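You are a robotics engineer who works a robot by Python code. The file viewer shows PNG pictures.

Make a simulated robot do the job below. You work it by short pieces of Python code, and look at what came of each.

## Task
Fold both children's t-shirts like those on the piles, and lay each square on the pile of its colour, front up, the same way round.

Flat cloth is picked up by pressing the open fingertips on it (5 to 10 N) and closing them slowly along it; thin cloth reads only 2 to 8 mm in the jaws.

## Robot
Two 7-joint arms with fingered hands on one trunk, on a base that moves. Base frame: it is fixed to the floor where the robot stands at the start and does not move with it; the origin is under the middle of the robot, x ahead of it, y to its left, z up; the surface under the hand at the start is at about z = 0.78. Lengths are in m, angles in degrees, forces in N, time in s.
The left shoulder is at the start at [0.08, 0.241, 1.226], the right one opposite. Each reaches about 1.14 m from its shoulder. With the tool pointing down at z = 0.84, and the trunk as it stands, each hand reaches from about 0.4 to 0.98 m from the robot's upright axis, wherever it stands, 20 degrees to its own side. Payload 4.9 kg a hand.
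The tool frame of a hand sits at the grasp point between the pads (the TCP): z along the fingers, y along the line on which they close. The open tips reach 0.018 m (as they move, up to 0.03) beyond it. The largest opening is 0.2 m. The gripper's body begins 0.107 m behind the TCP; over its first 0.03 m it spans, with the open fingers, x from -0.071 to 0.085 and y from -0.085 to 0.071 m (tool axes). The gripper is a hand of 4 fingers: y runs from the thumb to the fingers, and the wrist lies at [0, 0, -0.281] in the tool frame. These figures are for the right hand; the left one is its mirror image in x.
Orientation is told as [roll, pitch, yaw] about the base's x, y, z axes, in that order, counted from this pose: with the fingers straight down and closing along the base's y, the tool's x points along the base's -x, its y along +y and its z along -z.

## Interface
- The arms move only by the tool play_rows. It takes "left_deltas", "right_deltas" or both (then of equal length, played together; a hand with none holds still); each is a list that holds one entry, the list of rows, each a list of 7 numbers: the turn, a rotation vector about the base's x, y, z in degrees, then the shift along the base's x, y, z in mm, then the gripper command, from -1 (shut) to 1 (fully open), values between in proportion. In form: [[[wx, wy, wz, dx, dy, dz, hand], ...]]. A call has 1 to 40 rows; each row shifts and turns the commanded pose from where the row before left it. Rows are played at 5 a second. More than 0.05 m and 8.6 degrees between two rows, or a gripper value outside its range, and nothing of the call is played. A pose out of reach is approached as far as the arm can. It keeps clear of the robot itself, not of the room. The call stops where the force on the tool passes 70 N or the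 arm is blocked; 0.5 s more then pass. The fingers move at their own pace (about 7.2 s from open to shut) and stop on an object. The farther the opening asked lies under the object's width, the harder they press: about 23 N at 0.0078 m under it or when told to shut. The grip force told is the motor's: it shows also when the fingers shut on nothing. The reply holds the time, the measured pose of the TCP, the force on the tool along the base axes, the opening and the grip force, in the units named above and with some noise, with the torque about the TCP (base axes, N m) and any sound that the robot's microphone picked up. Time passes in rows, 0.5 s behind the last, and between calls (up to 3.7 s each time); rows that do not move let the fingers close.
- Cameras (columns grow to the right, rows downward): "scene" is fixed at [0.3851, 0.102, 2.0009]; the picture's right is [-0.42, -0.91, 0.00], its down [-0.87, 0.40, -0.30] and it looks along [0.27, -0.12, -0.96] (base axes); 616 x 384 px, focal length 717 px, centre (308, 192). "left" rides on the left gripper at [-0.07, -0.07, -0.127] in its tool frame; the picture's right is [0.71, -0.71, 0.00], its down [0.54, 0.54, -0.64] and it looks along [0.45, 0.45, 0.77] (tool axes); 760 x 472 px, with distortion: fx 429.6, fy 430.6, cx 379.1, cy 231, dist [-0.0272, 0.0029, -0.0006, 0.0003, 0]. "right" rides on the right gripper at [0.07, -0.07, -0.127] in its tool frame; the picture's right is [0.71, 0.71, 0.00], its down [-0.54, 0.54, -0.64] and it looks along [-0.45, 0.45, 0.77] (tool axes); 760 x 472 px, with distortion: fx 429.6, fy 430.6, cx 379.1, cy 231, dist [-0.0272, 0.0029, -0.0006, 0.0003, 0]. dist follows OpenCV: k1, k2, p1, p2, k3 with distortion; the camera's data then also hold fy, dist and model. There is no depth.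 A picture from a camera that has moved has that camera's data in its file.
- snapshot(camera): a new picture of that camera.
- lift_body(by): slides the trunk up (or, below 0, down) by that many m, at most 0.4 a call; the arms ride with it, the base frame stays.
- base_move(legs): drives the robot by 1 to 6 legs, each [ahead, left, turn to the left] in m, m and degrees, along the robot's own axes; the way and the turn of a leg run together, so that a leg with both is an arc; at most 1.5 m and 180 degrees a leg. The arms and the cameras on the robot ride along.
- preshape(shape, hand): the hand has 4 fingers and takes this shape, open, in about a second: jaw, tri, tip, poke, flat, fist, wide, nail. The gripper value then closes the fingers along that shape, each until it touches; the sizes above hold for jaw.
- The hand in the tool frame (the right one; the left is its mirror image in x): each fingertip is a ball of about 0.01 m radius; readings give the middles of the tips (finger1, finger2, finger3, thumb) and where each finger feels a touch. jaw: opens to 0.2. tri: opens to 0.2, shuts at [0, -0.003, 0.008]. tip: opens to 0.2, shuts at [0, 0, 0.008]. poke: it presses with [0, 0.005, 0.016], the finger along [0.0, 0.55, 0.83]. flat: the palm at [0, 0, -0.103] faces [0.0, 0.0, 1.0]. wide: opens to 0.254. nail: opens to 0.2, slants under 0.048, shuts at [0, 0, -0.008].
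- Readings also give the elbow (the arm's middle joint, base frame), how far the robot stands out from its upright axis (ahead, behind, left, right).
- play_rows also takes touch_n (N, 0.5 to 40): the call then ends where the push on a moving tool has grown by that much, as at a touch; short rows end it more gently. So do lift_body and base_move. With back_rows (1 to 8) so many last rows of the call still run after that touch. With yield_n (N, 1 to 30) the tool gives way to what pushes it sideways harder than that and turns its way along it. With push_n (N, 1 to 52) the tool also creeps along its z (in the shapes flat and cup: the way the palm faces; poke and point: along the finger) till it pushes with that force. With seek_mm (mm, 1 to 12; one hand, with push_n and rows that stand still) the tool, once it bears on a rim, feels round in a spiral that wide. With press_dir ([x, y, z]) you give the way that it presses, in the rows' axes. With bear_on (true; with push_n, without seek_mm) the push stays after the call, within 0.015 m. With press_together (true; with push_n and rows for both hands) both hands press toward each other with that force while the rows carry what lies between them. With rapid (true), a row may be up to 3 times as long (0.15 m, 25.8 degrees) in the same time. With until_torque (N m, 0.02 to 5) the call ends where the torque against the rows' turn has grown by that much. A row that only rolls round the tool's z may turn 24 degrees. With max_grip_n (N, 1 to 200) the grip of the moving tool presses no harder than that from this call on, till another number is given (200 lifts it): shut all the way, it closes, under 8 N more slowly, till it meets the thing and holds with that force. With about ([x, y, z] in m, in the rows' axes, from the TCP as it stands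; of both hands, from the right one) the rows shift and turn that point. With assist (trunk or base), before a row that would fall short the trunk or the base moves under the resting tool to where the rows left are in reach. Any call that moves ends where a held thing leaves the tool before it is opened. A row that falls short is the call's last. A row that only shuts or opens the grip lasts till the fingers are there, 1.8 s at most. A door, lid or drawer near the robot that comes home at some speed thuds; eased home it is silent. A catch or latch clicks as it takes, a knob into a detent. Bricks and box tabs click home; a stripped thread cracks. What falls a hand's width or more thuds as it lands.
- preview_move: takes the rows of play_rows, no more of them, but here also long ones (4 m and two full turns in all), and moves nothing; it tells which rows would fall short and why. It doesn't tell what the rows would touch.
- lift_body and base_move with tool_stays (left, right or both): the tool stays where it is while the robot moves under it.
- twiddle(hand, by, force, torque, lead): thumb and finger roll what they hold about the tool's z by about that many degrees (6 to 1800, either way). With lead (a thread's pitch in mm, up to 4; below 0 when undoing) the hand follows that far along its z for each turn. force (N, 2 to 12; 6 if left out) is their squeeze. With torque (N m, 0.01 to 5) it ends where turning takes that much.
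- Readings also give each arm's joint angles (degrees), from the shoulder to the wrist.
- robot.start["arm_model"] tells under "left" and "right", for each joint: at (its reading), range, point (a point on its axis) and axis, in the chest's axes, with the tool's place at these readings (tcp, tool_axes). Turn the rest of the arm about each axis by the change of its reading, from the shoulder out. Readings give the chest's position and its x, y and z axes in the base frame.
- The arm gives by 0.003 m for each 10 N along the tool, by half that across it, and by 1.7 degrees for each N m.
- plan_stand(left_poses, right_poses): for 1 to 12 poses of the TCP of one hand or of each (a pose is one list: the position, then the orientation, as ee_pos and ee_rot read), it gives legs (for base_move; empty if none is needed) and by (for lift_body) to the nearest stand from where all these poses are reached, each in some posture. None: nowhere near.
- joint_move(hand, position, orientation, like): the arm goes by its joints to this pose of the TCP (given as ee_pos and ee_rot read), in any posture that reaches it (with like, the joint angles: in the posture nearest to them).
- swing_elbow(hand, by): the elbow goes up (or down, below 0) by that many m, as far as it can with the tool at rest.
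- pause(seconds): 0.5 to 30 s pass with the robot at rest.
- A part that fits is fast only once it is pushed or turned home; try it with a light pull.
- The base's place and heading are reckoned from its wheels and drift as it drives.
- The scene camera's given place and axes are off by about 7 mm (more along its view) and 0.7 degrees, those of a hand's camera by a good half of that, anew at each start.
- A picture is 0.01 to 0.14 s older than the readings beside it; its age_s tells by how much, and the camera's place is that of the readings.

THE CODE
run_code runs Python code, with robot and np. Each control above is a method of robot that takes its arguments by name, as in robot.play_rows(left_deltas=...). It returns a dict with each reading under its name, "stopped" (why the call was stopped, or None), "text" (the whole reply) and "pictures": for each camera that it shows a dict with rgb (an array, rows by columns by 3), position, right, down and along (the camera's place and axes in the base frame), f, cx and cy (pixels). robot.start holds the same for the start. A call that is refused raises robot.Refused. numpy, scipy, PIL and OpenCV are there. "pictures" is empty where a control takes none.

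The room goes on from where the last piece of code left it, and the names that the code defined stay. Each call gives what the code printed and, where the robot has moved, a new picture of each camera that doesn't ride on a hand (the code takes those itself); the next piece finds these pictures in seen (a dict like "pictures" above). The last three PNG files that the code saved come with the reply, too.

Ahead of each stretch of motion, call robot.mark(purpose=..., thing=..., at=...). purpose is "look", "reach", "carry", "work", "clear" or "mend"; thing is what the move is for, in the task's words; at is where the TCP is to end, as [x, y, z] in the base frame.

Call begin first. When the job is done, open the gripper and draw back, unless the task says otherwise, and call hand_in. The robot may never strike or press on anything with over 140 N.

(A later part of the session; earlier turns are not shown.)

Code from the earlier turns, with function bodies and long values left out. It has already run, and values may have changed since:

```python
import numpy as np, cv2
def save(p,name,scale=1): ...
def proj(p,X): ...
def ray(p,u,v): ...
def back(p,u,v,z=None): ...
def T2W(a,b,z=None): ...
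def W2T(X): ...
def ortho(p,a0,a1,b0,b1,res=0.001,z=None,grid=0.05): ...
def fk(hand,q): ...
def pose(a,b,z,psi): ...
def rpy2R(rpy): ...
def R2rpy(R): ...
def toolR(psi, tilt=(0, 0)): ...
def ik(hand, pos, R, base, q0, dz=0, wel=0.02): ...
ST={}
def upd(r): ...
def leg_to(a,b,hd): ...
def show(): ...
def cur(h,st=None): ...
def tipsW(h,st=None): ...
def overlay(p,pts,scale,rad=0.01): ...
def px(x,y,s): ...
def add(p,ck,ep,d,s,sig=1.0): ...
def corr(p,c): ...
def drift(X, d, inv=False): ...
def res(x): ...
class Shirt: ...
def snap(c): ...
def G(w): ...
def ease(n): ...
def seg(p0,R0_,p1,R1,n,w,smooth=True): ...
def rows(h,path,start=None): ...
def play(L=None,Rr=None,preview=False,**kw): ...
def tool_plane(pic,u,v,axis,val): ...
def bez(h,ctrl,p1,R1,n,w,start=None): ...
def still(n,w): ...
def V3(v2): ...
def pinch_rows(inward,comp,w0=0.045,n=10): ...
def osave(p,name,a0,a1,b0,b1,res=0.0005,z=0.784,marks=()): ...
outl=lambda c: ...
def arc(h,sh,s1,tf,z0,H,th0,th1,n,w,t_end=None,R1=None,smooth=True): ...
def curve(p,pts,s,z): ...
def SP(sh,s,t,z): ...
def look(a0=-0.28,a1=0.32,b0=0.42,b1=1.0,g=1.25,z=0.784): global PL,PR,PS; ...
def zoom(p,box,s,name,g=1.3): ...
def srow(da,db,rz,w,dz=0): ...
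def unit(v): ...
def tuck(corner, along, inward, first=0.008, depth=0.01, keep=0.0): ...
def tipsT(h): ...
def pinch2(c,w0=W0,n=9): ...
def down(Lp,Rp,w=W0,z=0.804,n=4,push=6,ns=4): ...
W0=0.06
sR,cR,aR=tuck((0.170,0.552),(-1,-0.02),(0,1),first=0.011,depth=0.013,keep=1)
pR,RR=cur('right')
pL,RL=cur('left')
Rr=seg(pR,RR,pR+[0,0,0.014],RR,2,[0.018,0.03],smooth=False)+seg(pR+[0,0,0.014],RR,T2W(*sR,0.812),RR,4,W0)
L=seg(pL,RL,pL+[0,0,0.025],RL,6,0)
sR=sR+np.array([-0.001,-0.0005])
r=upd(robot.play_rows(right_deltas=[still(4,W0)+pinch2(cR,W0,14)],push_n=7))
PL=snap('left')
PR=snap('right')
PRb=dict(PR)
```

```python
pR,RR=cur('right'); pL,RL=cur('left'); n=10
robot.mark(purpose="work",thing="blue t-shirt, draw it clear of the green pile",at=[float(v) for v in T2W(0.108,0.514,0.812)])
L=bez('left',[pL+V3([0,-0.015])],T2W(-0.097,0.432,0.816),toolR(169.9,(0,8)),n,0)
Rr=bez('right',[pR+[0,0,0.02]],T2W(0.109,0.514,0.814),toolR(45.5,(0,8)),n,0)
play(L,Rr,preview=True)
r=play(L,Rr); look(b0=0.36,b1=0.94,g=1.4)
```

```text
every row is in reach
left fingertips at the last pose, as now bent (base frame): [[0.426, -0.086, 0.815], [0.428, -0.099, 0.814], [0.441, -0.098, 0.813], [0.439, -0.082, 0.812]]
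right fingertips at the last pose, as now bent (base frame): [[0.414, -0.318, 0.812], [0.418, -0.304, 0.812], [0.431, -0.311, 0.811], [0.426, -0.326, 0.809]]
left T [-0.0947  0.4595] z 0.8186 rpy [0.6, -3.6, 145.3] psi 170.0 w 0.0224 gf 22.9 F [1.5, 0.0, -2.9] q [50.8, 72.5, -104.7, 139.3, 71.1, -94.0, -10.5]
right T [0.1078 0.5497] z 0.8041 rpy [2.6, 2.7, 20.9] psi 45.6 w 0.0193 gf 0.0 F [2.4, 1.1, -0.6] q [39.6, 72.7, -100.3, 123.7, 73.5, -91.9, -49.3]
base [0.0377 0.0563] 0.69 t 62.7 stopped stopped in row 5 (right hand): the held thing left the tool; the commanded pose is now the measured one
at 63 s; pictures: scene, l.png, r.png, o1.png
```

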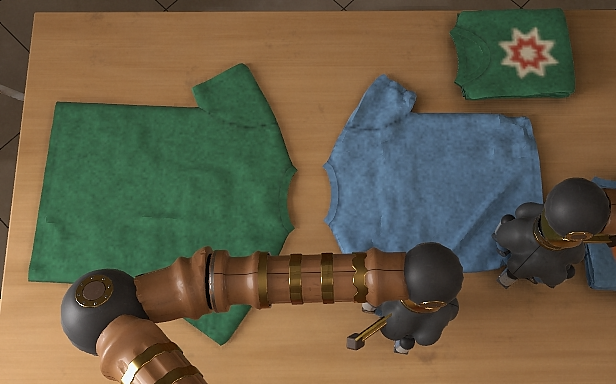

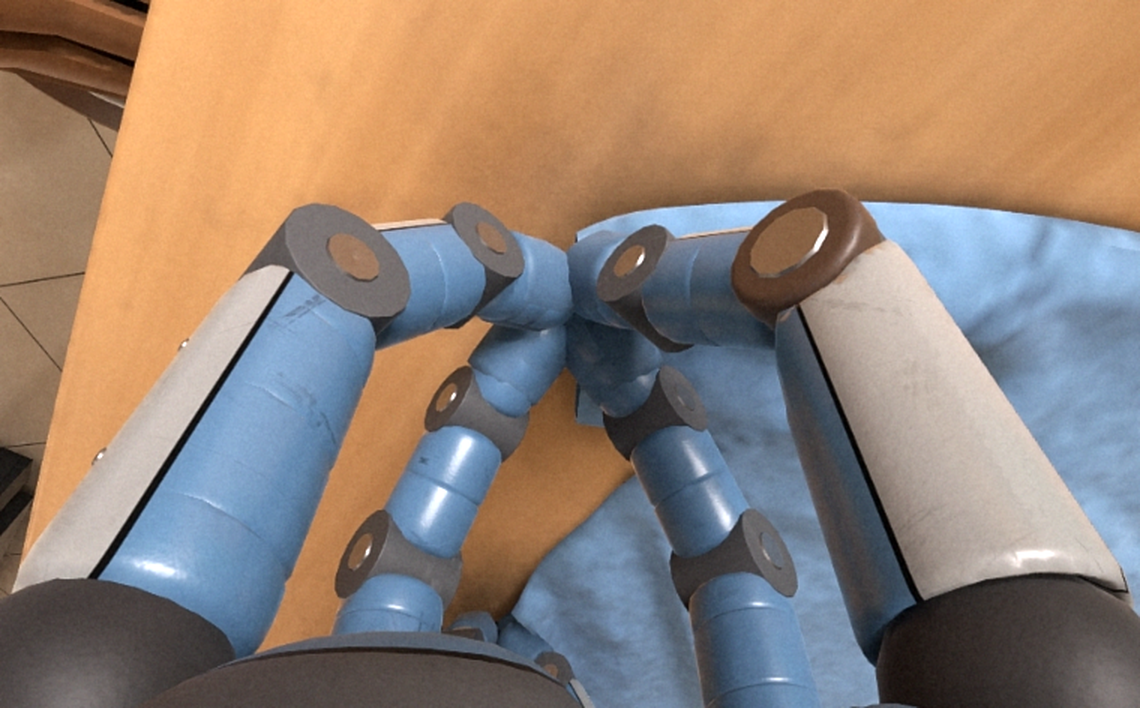

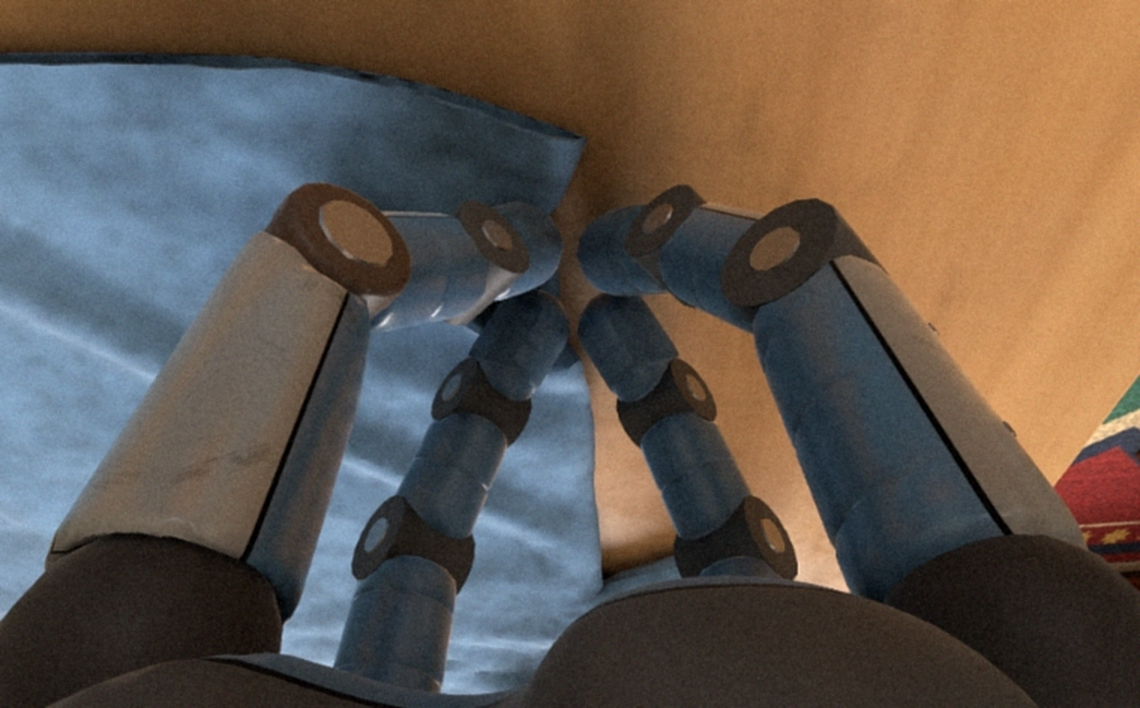

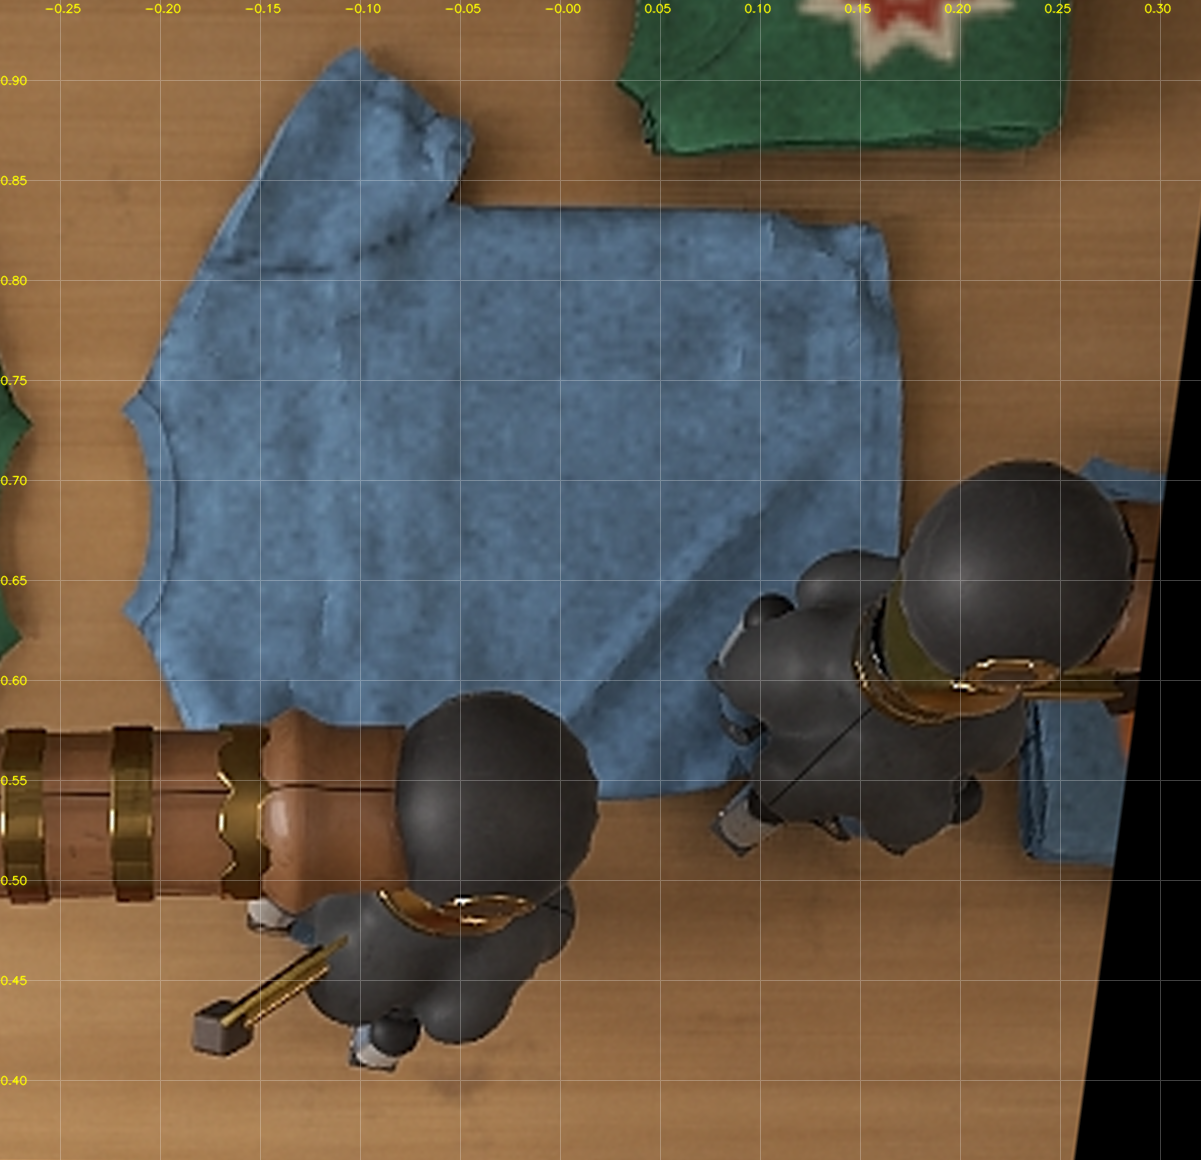

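```python
zoom(PL,(250,300,450,440),6,'c1.png',1.8); zoom(PR,(260,60,480,330),4,'c2.png',2.2)
print(r['text'])
```

```text
time_s: 62.7
left_ee_pos: [0.4571, -0.1059, 0.8186]
left_ee_rot: [0.6, -3.6, 145.3]
left_ft_force: [1.5, 0.0, -2.9]
left_ft_torque: [0.04, 0.3, -0.16]
left_gripper_width: 0.0224
left_grasp_force: 22.9
left_shape: jaw
left_fingertips: [[-0.0089, -0.0004, 0.0018], [0.0, 0.0084, 0.0023], [0.0102, 0.0, 0.0019], [-0.0005, -0.0117, 0.0043]]
left_joint angles: [50.8, 72.5, -104.7, 139.3, 71.1, -94.0, -10.5]
left_elbow: [0.604, 0.284, 1.081]
right_ee_pos: [0.4544, -0.3275, 0.8041]
right_ee_rot: [2.6, 2.7, 20.9]
right_ft_force: [2.4, 1.1, -0.6]
right_ft_torque: [-0.35, 0.48, 0.12]
right_gripper_width: 0.0193
right_grasp_force: 0.0
right_shape: jaw
right_fingertips: [[0.0131, -0.0001, 0.0064], [-0.0006, 0.0142, 0.0062], [-0.0129, -0.0015, 0.0063], [0.0002, -0.0172, 0.0065]]
right_joint angles: [39.6, 72.7, -100.3, 123.7, 73.5, -91.9, -49.3]
right_elbow: [0.237, -0.674, 1.086]
left joints allow a turn about the tool's z of: [170.0, -190.0]
right joints allow a turn about the tool's z of: [230.0, -120.0]
trunk travel left (down, up): [-0.244, 0.596]
robot x, y, heading: [0.0354, -0.0578, -24.0]
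stands out: [0.57, 0.3, 0.62, 0.56]
chest position: [0.0396, -0.0638, 1.2312]
chest axes: [[0.9133, -0.4073, -0.0035], [0.4073, 0.9133, 0.003], [0.002, -0.0042, 1.0]]
stopped in row 5 (right hand): the held thing left the tool; the commanded pose is now the measured one
at 63 s; pictures: c1.png, c2.png
```

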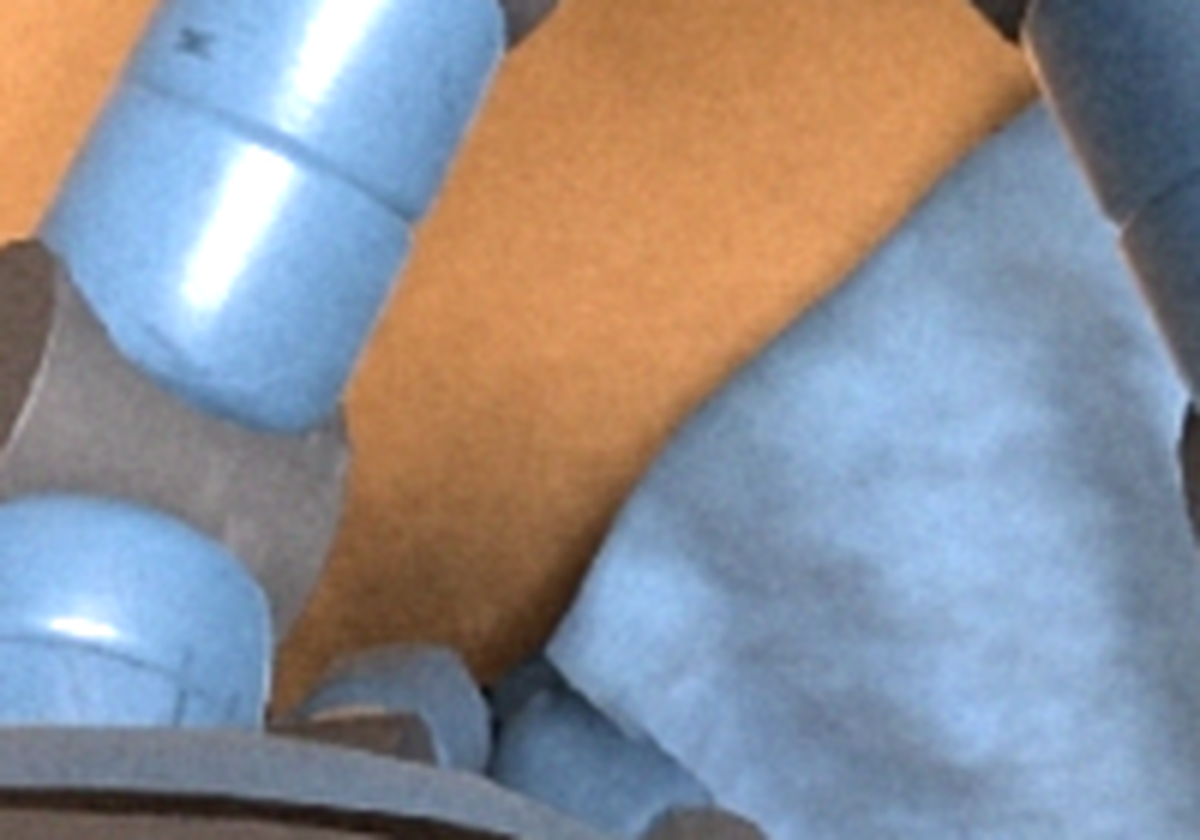

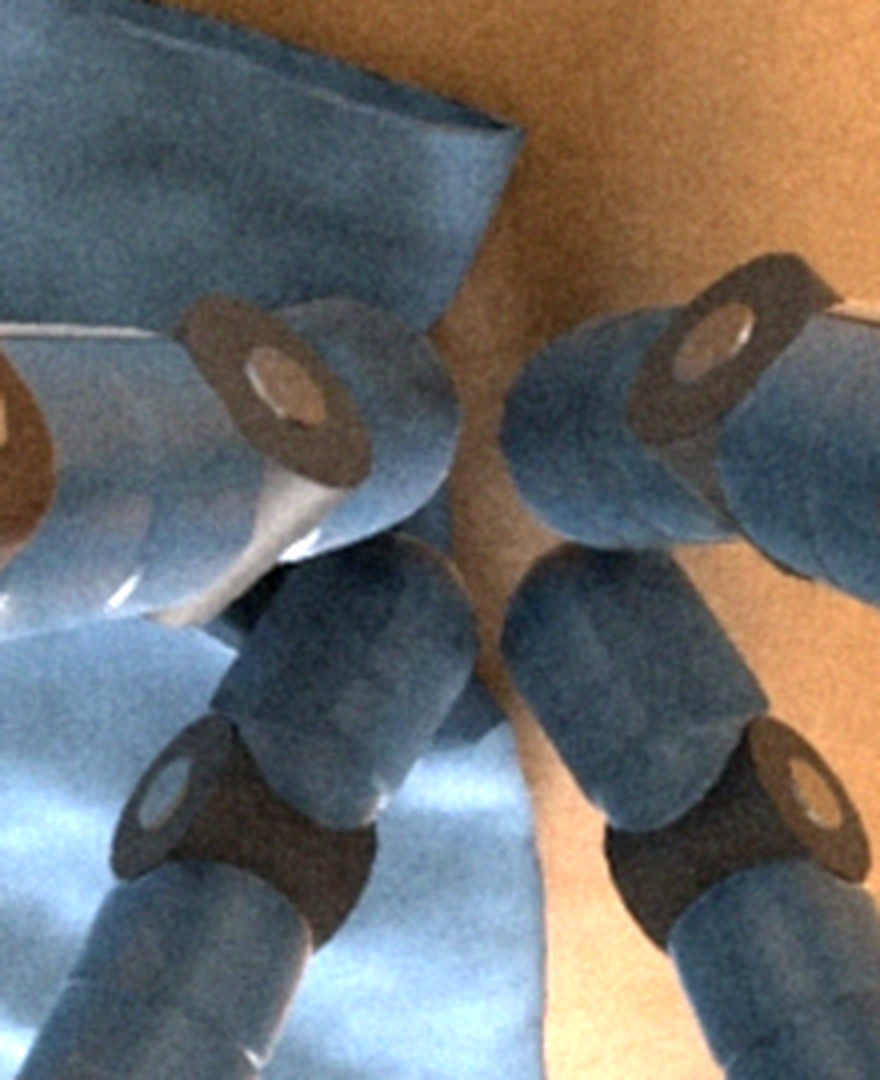

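```python
W0=0.055; D0=(W0/2+0.01)/np.sqrt(2)
pR,RR=cur('right')
robot.mark(purpose="mend",thing="blue t-shirt, pinch the near hem corner again",at=[float(v) for v in T2W(0.118,0.552,0.80)])
Rr=seg(pR,RR,pR+[0,0,0.01],RR,2,[0.02,0.03],smooth=False)+seg(pR+[0,0,0.01],RR,T2W(0.116,0.534,0.818),toolR(45,(0,5)),4,W0)
r=play(None,Rr); print(ST['right_fingertips'])
PR=snap('right'); PRb=dict(PR); PRb['rgb']=np.clip(PR['rgb']*1.8,0,255)
osave(PRb,'r.png',0.01,0.2,0.49,0.65,0.0002,marks=tipsT('right')); save(PRb,'r2.png',1.5); print(tipsW('right')[:,2])
```

```text
left T [-0.0947  0.4595] z 0.8185 rpy [0.6, -3.6, 145.3] psi 170.0 w 0.0224 gf 22.9 F [1.6, 0.0, -2.9] q [50.8, 72.4, -104.7, 139.3, 71.1, -93.9, -10.5]
right T [0.1158 0.5341] z 0.8184 rpy [3.5, 3.3, 20.4] psi 45.1 w 0.056 gf 0.0 F [4.2, 2.1, -1.7] q [41.1, 73.0, -99.4, 126.3, 75.4, -93.0, -47.9]
base [0.0377 0.0563] 0.69 t 64.7 stopped None
[[0.0364, 0.0004, 0.0076], [-0.0002, 0.0365, 0.0081], [-0.0366, -0.0006, 0.0074], [-0.0002, -0.0363, 0.0086]]
[0.8129 0.8125 0.8089 0.8076]
at 65 s; pictures: scene, r.png, r2.png
```

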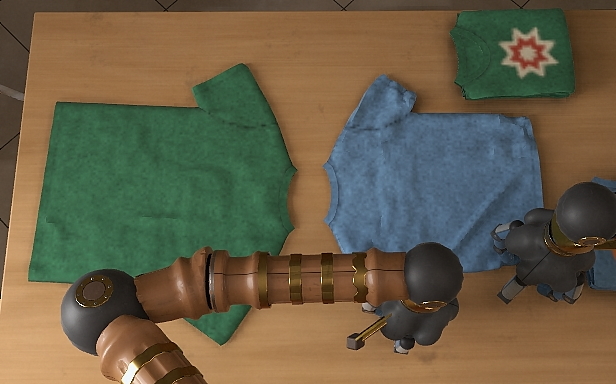

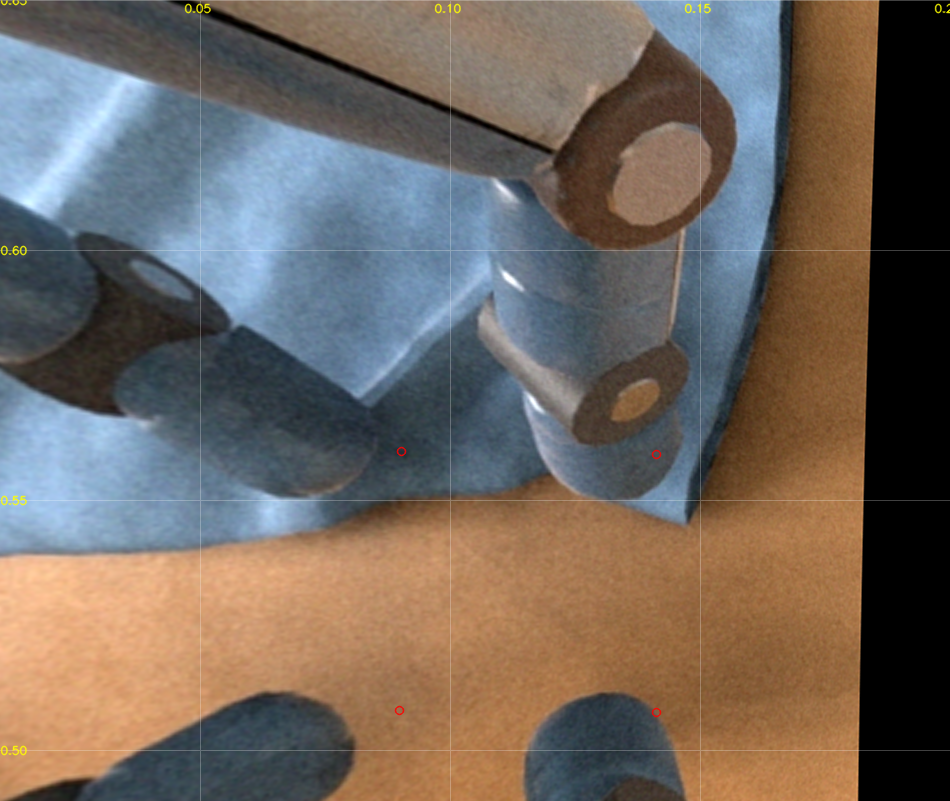

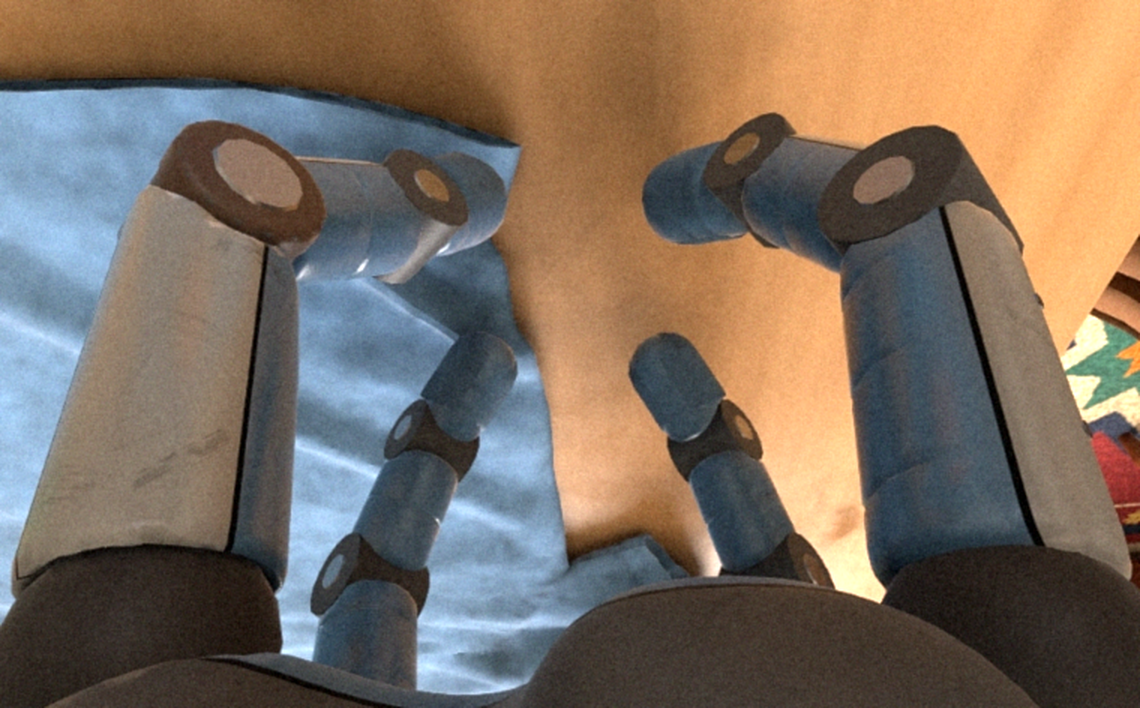

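```python
sR=np.array([0.1095,0.539]); cR=np.array([0.009,0.019])
down(None,sR,w=W0,z=0.805,n=3)
r=upd(robot.play_rows(right_deltas=[still(5,W0)+pinch2(cR,W0,13)],push_n=8)); show(); print(ST['right_fingertips'],r.get('right_touch'))
PL=snap('left'); PR=snap('right'); PS=snap('scene')
PRb=dict(PR); PRb['rgb']=np.clip(PR['rgb']*1.7,0,255)
osave(PRb,'r.png',0.03,0.2,0.49,0.65,0.0002,marks=tipsT('right')); save(PRb,'r2.png',1.5); zoom(PL,(250,300,450,440),6,'c1.png',1.8)
```

```text
left T [-0.0947  0.4595] z 0.8184 rpy [0.6, -3.6, 145.3] psi 170.0 w 0.0224 gf 23.2 F [1.6, 0.0, -2.9] q [50.8, 72.4, -104.7, 139.3, 71.1, -94.0, -10.5]
right T [0.11  0.539] z 0.8046 rpy [3.4, 3.4, 20.4] psi 45.1 w 0.056 gf 0.1 F [1.6, 1.7, -0.8] q [40.3, 72.1, -100.3, 124.6, 74.1, -92.3, -48.6]
base [0.0377 0.0563] 0.69 t 65.5 stopped None
left T [-0.0947  0.4593] z 0.8185 rpy [0.6, -3.6, 145.2] psi 169.9 w 0.0224 gf 23.4 F [1.7, -0.1, -2.9] q [50.8, 72.4, -104.7, 139.2, 71.1, -93.9, -10.5]
right T [0.1182 0.5564] z 0.794 rpy [3.4, 3.2, 20.4] psi 45.1 w 0.0241 gf 23.0 F [0.9, 3.4, 8.3] q [41.1, 71.9, -100.8, 122.0, 73.5, -91.4, -51.7]
base [0.0377 0.0563] 0.69 t 70.1 stopped None
[[0.0093, 0.0009, 0.0012], [0.0004, 0.0116, 0.0025], [-0.0097, 0.002, 0.0023], [0.0007, -0.0098, 0.0006]] None
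at 70 s; pictures: scene, r.png, r2.png, c1.png
```

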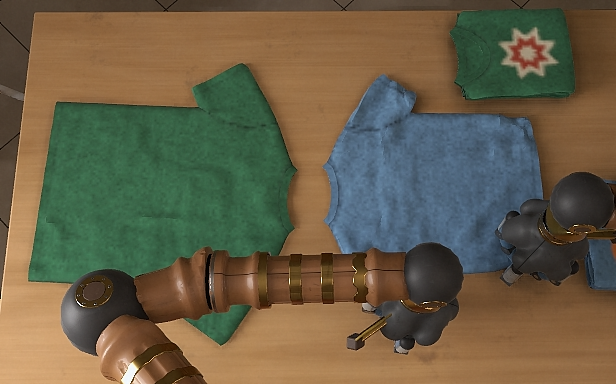

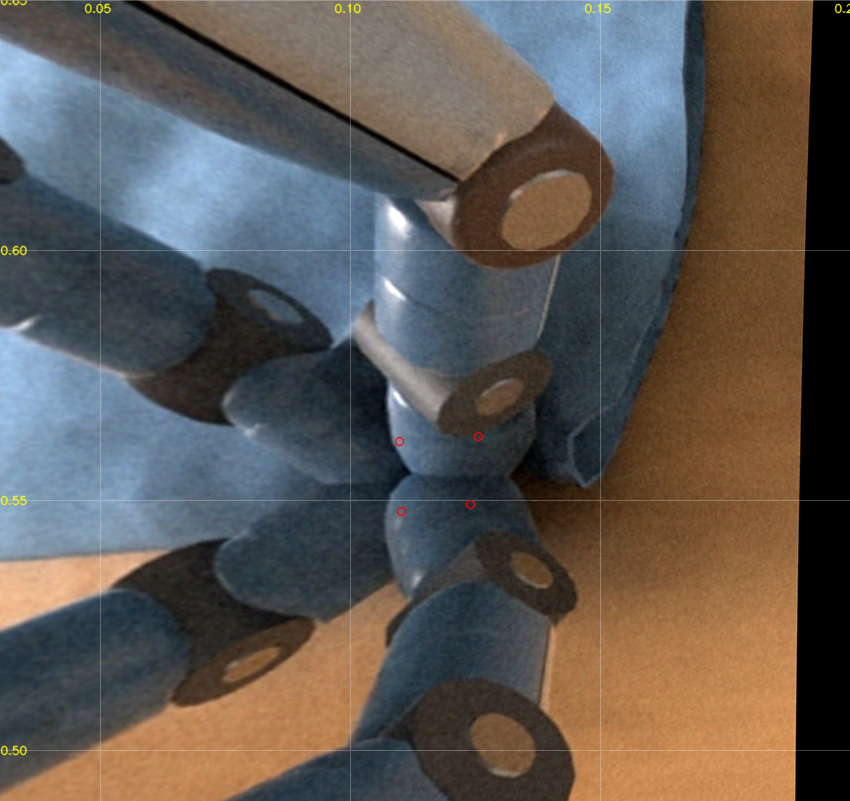

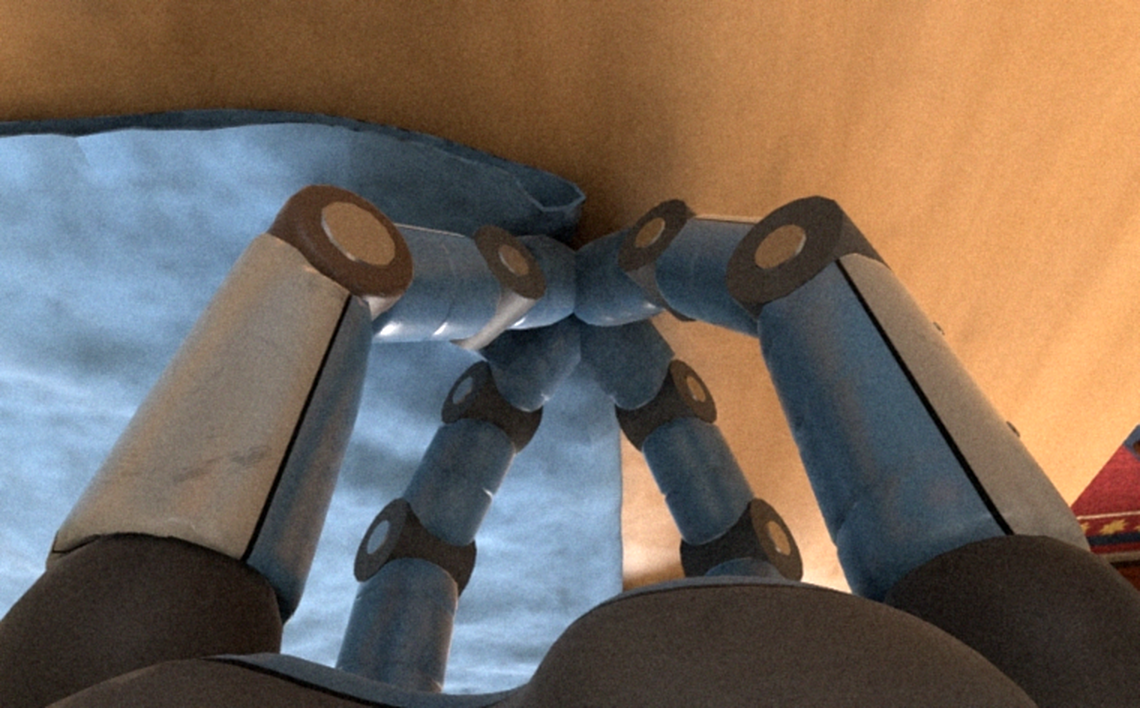

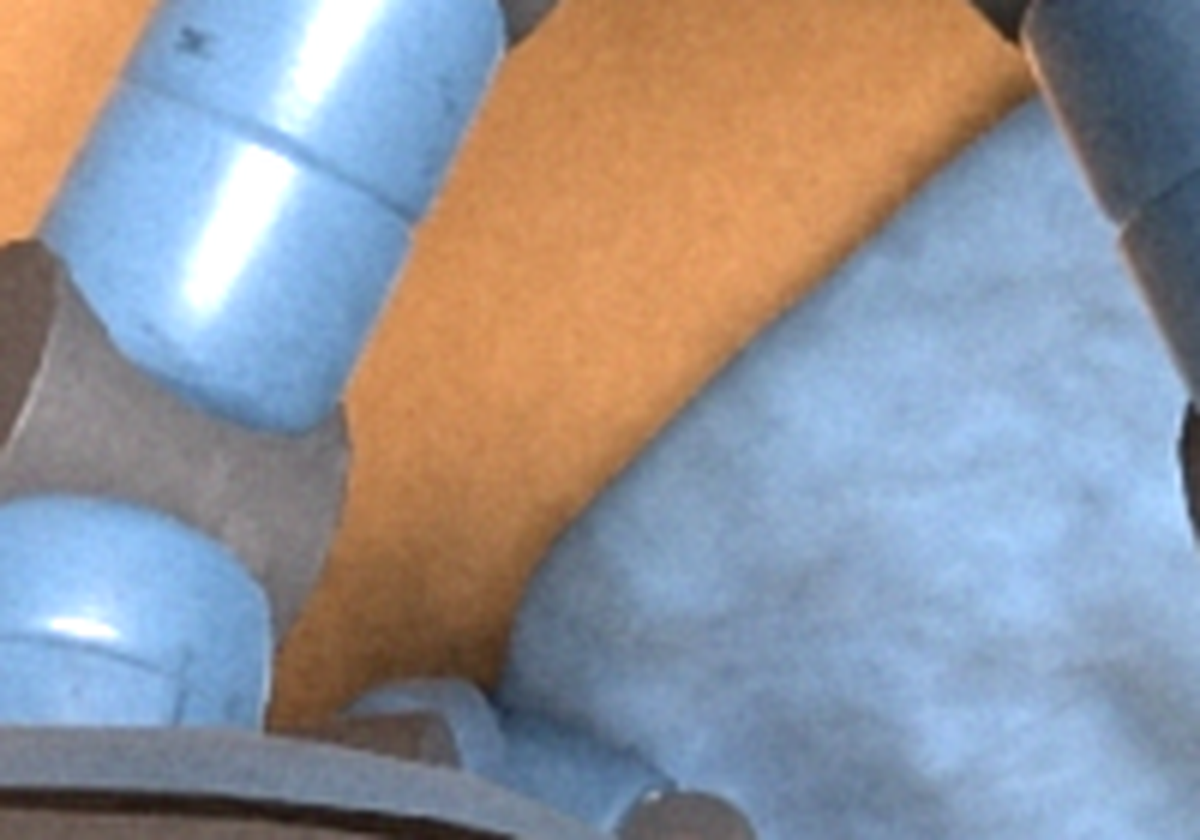

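```python
pR,RR=cur('right'); pL,RL=cur('left'); n=11
robot.mark(purpose="work",thing="blue t-shirt, draw it clear of the green pile",at=[float(v) for v in T2W(0.118,0.52,0.814)])
L=bez('left',[pL,pL+V3([0,-0.005])],T2W(-0.098,0.432,0.816),toolR(169.9,(0,8)),n,0)
Rr=bez('right',[pR+[0,0,0.016],pR+[0,0,0.022]],T2W(0.118,0.518,0.814),toolR(45.1,(0,5)),n,0)
r=play(L,Rr); look(b0=0.36,b1=0.94,g=1.4)
```

```text
left T [-0.0959  0.4519] z 0.8187 rpy [0.9, -6.4, 145.2] psi 169.9 w 0.0224 gf 23.2 F [-1.3, 0.6, -0.9] q [50.8, 72.2, -104.4, 138.5, 73.9, -94.3, -11.2]
right T [0.1186 0.5484] z 0.8094 rpy [3.6, 3.7, 20.4] psi 45.1 w 0.0154 gf 0.0 F [2.1, 0.4, 0.7] q [41.1, 72.5, -99.5, 123.7, 75.1, -92.8, -50.4]
base [0.0377 0.0563] 0.69 t 71.7 stopped stopped in row 7 (right hand): the held thing left the tool; the commanded pose is now the measured one
at 72 s; pictures: scene, l.png, r.png, o1.png
```

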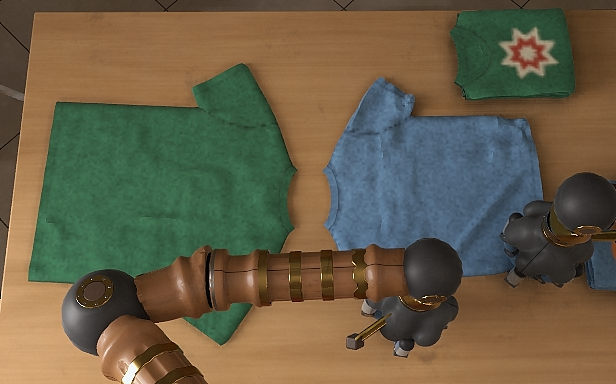

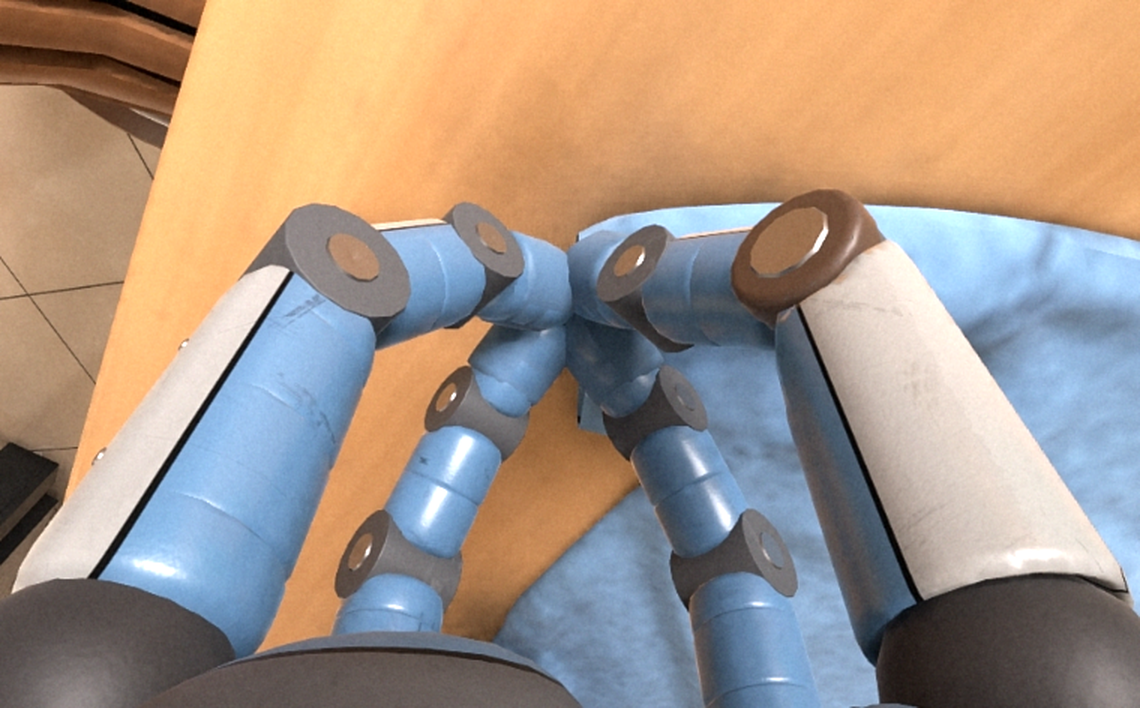

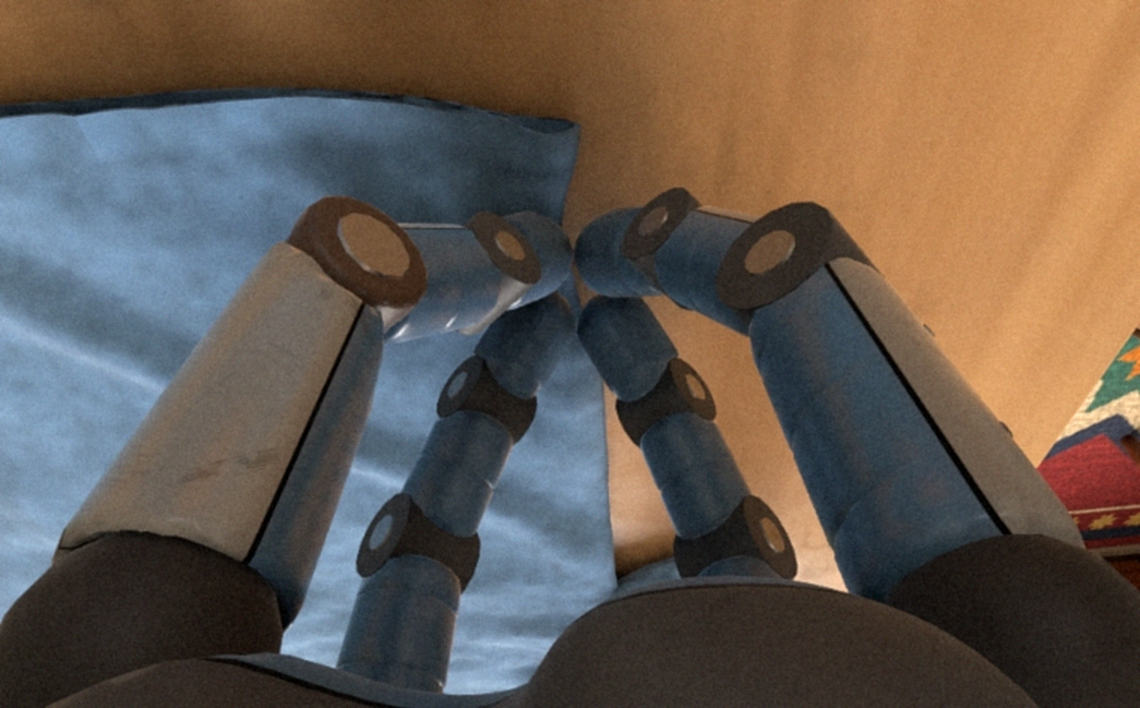

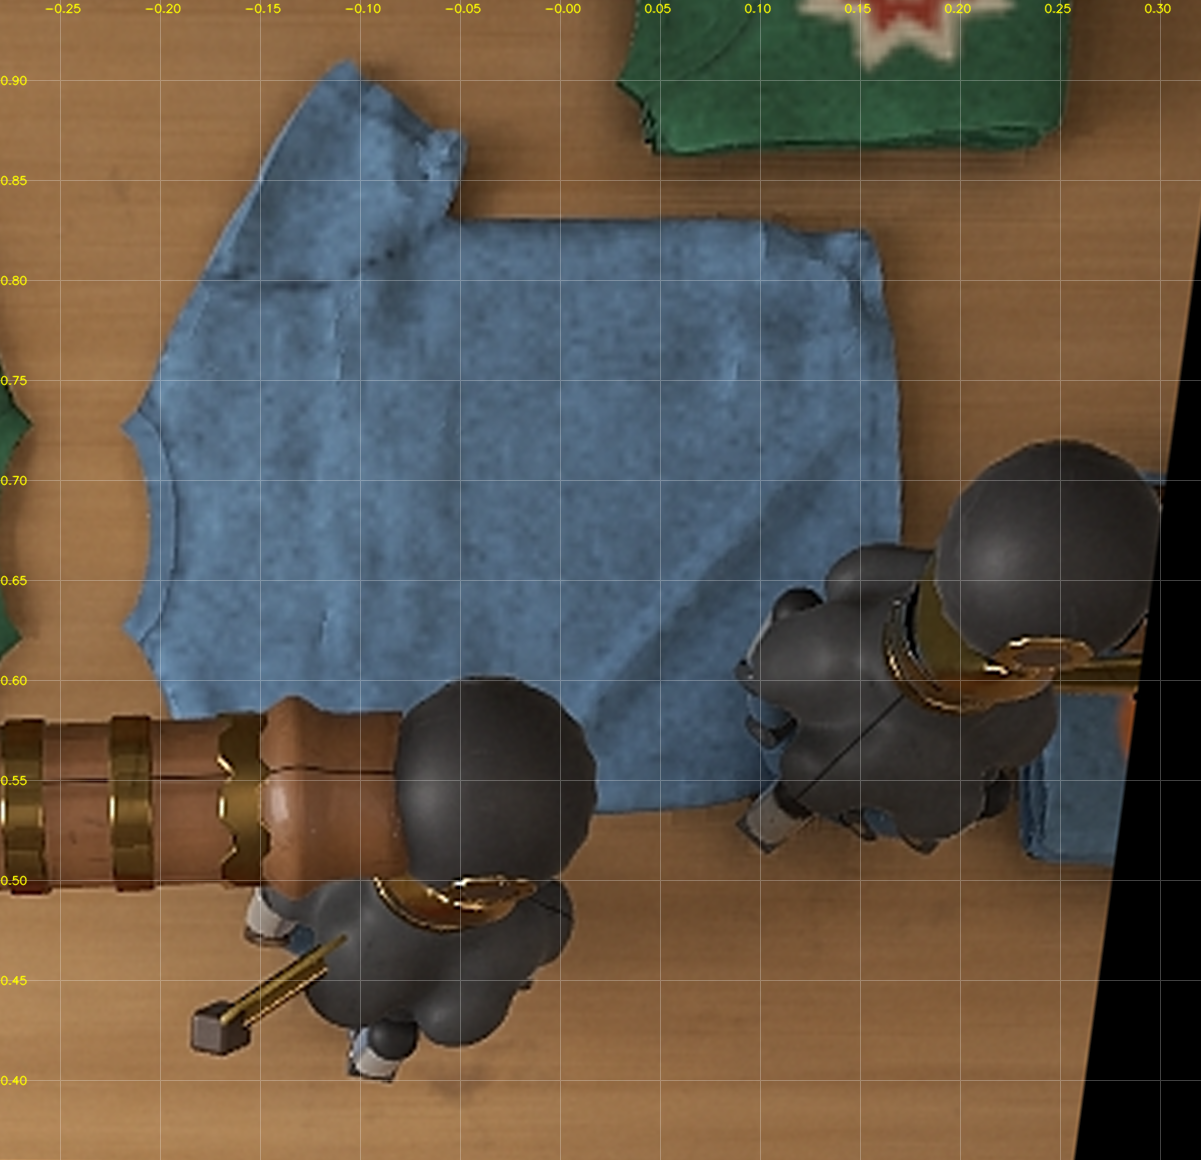

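```python
show(); print(ST['right_fingertips'])
PRb=dict(PR); PRb['rgb']=np.clip(PR['rgb']*1.8,0,255)
osave(PRb,'r.png',0.03,0.2,0.49,0.67,0.0002,marks=tipsT('right'))
print(curve(PR,[(580,124),(530,118),(450,106),(370,97),(300,96),(200,98),(100,108)],1.5,0.786).round(4))
```

```text
left T [-0.0959  0.4519] z 0.8187 rpy [0.9, -6.4, 145.2] psi 169.9 w 0.0224 gf 23.2 F [-1.3, 0.6, -0.9] q [50.8, 72.2, -104.4, 138.5, 73.9, -94.3, -11.2]
right T [0.1186 0.5484] z 0.8094 rpy [3.6, 3.7, 20.4] psi 45.1 w 0.0154 gf 0.0 F [2.1, 0.4, 0.7] q [41.1, 72.5, -99.5, 123.7, 75.1, -92.8, -50.4]
base [0.0377 0.0563] 0.69 t 71.7 stopped stopped in row 7 (right hand): the held thing left the tool; the commanded pose is now the measured one
[[0.013, 0.0004, 0.0068], [-0.0006, 0.0142, 0.0065], [-0.013, 0.0004, 0.0065], [-0.0004, -0.0152, 0.0072]]
[[0.1599 0.5445]
 [0.1618 0.5566]
 [0.1654 0.5754]
 [0.1681 0.5936]
 [0.169  0.6094]
 [0.1694 0.6319]
 [0.1682 0.655 ]]
at 72 s; pictures: r.png
```

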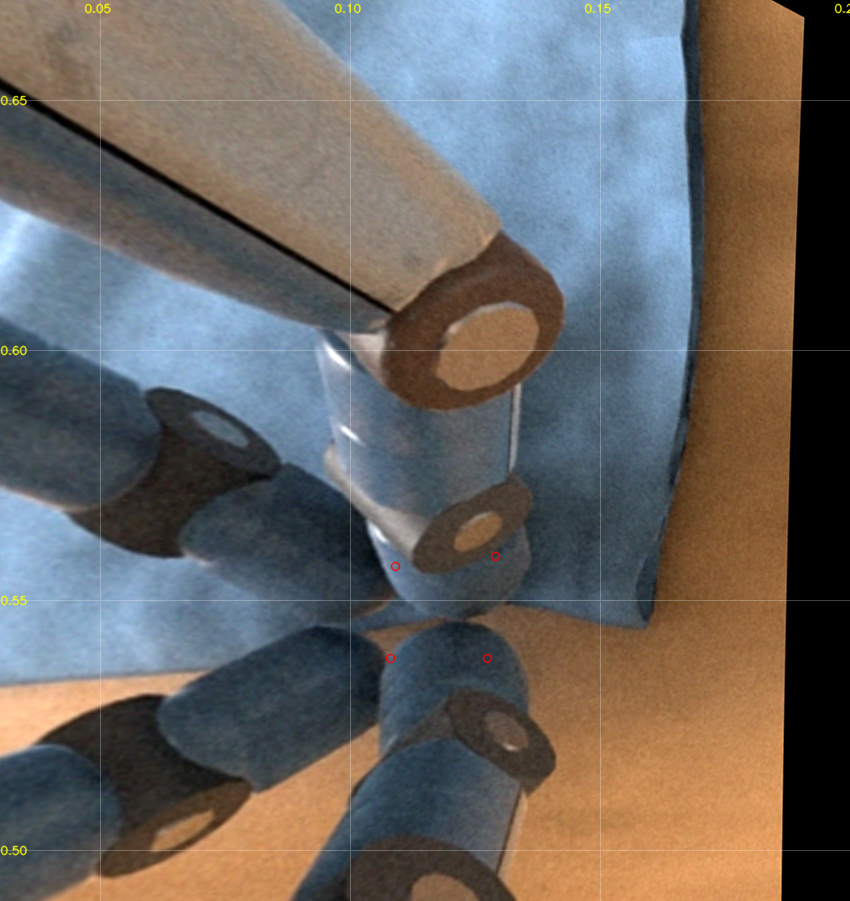

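```python
W0=0.043; D0=(W0/2+0.01)/np.sqrt(2)
sR,cR,aR=tuck((0.1585,0.5445),(0.17,0.985),(-1,0),first=0.009,depth=0.011,keep=0); print(sR,cR,aR)
robot.mark(purpose="mend",thing="blue t-shirt, pinch the hem beside the near corner",at=[float(v) for v in T2W(*(sR+cR),0.80)])
pR,RR=cur('right')
Rr=bez('right',[pR+[0,0,0.015],T2W(*sR,0.83)],T2W(*sR,0.804),toolR(aR-45,(-3,0)),8,[0.016,0.03]+[W0]*6)
play(None,Rr)
PR=snap('right'); PRb=dict(PR); PRb['rgb']=np.clip(PR['rgb']*1.8,0,255)
osave(PRb,'r0.png',0.08,0.24,0.50,0.66,0.0002,marks=tipsT('right'))
r=upd(robot.play_rows(right_deltas=[still(4,W0)+pinch2(cR,W0,10)],push_n=7)); show(); print(ST['right_fingertips'],r.get('right_touch'))
PR=snap('right'); PRb=dict(PR); PRb['rgb']=np.clip(PR['rgb']*1.8,0,255)
osave(PRb,'r.png',0.08,0.24,0.50,0.66,0.0002,marks=tipsT('right')); save(PRb,'r2.png',1.5)
```

```text
[0.1749 0.5734] [-0.0151  0.0026] 80.20785375708253
left T [-0.0959  0.452 ] z 0.8186 rpy [0.9, -6.4, 145.2] psi 169.9 w 0.0224 gf 22.6 F [-1.5, 0.2, -0.9] q [50.9, 72.2, -104.4, 138.4, 73.9, -94.3, -11.3]
right T [0.1753 0.5728] z 0.8041 rpy [-2.5, 1.8, 10.3] psi 35.0 w 0.0431 gf 0.1 F [3.8, 1.0, -0.2] q [46.9, 73.5, -101.5, 125.5, 69.4, -93.8, -44.2]
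base [0.0377 0.0563] 0.69 t 74.1 stopped None
left T [-0.0959  0.4517] z 0.8185 rpy [0.9, -6.4, 145.2] psi 169.9 w 0.0224 gf 22.6 F [-1.6, 0.2, -1.1] q [50.8, 72.2, -104.5, 138.3, 73.8, -94.3, -11.4]
right T [0.1612 0.5768] z 0.8039 rpy [-2.7, 1.5, 10.3] psi 35.0 w 0.0 gf 21.9 F [3.2, -3.1, 16.5] q [44.9, 73.1, -100.9, 124.4, 69.1, -94.0, -43.4]
base [0.0377 0.0563] 0.69 t 78.2 stopped None
[[0.0109, 0.0006, 0.0135], [0.0029, 0.0117, 0.0099], [-0.0091, -0.0013, 0.0122], [0.0002, -0.0103, 0.013]] None
at 78 s; pictures: scene, r0.png, r.png, r2.png
```

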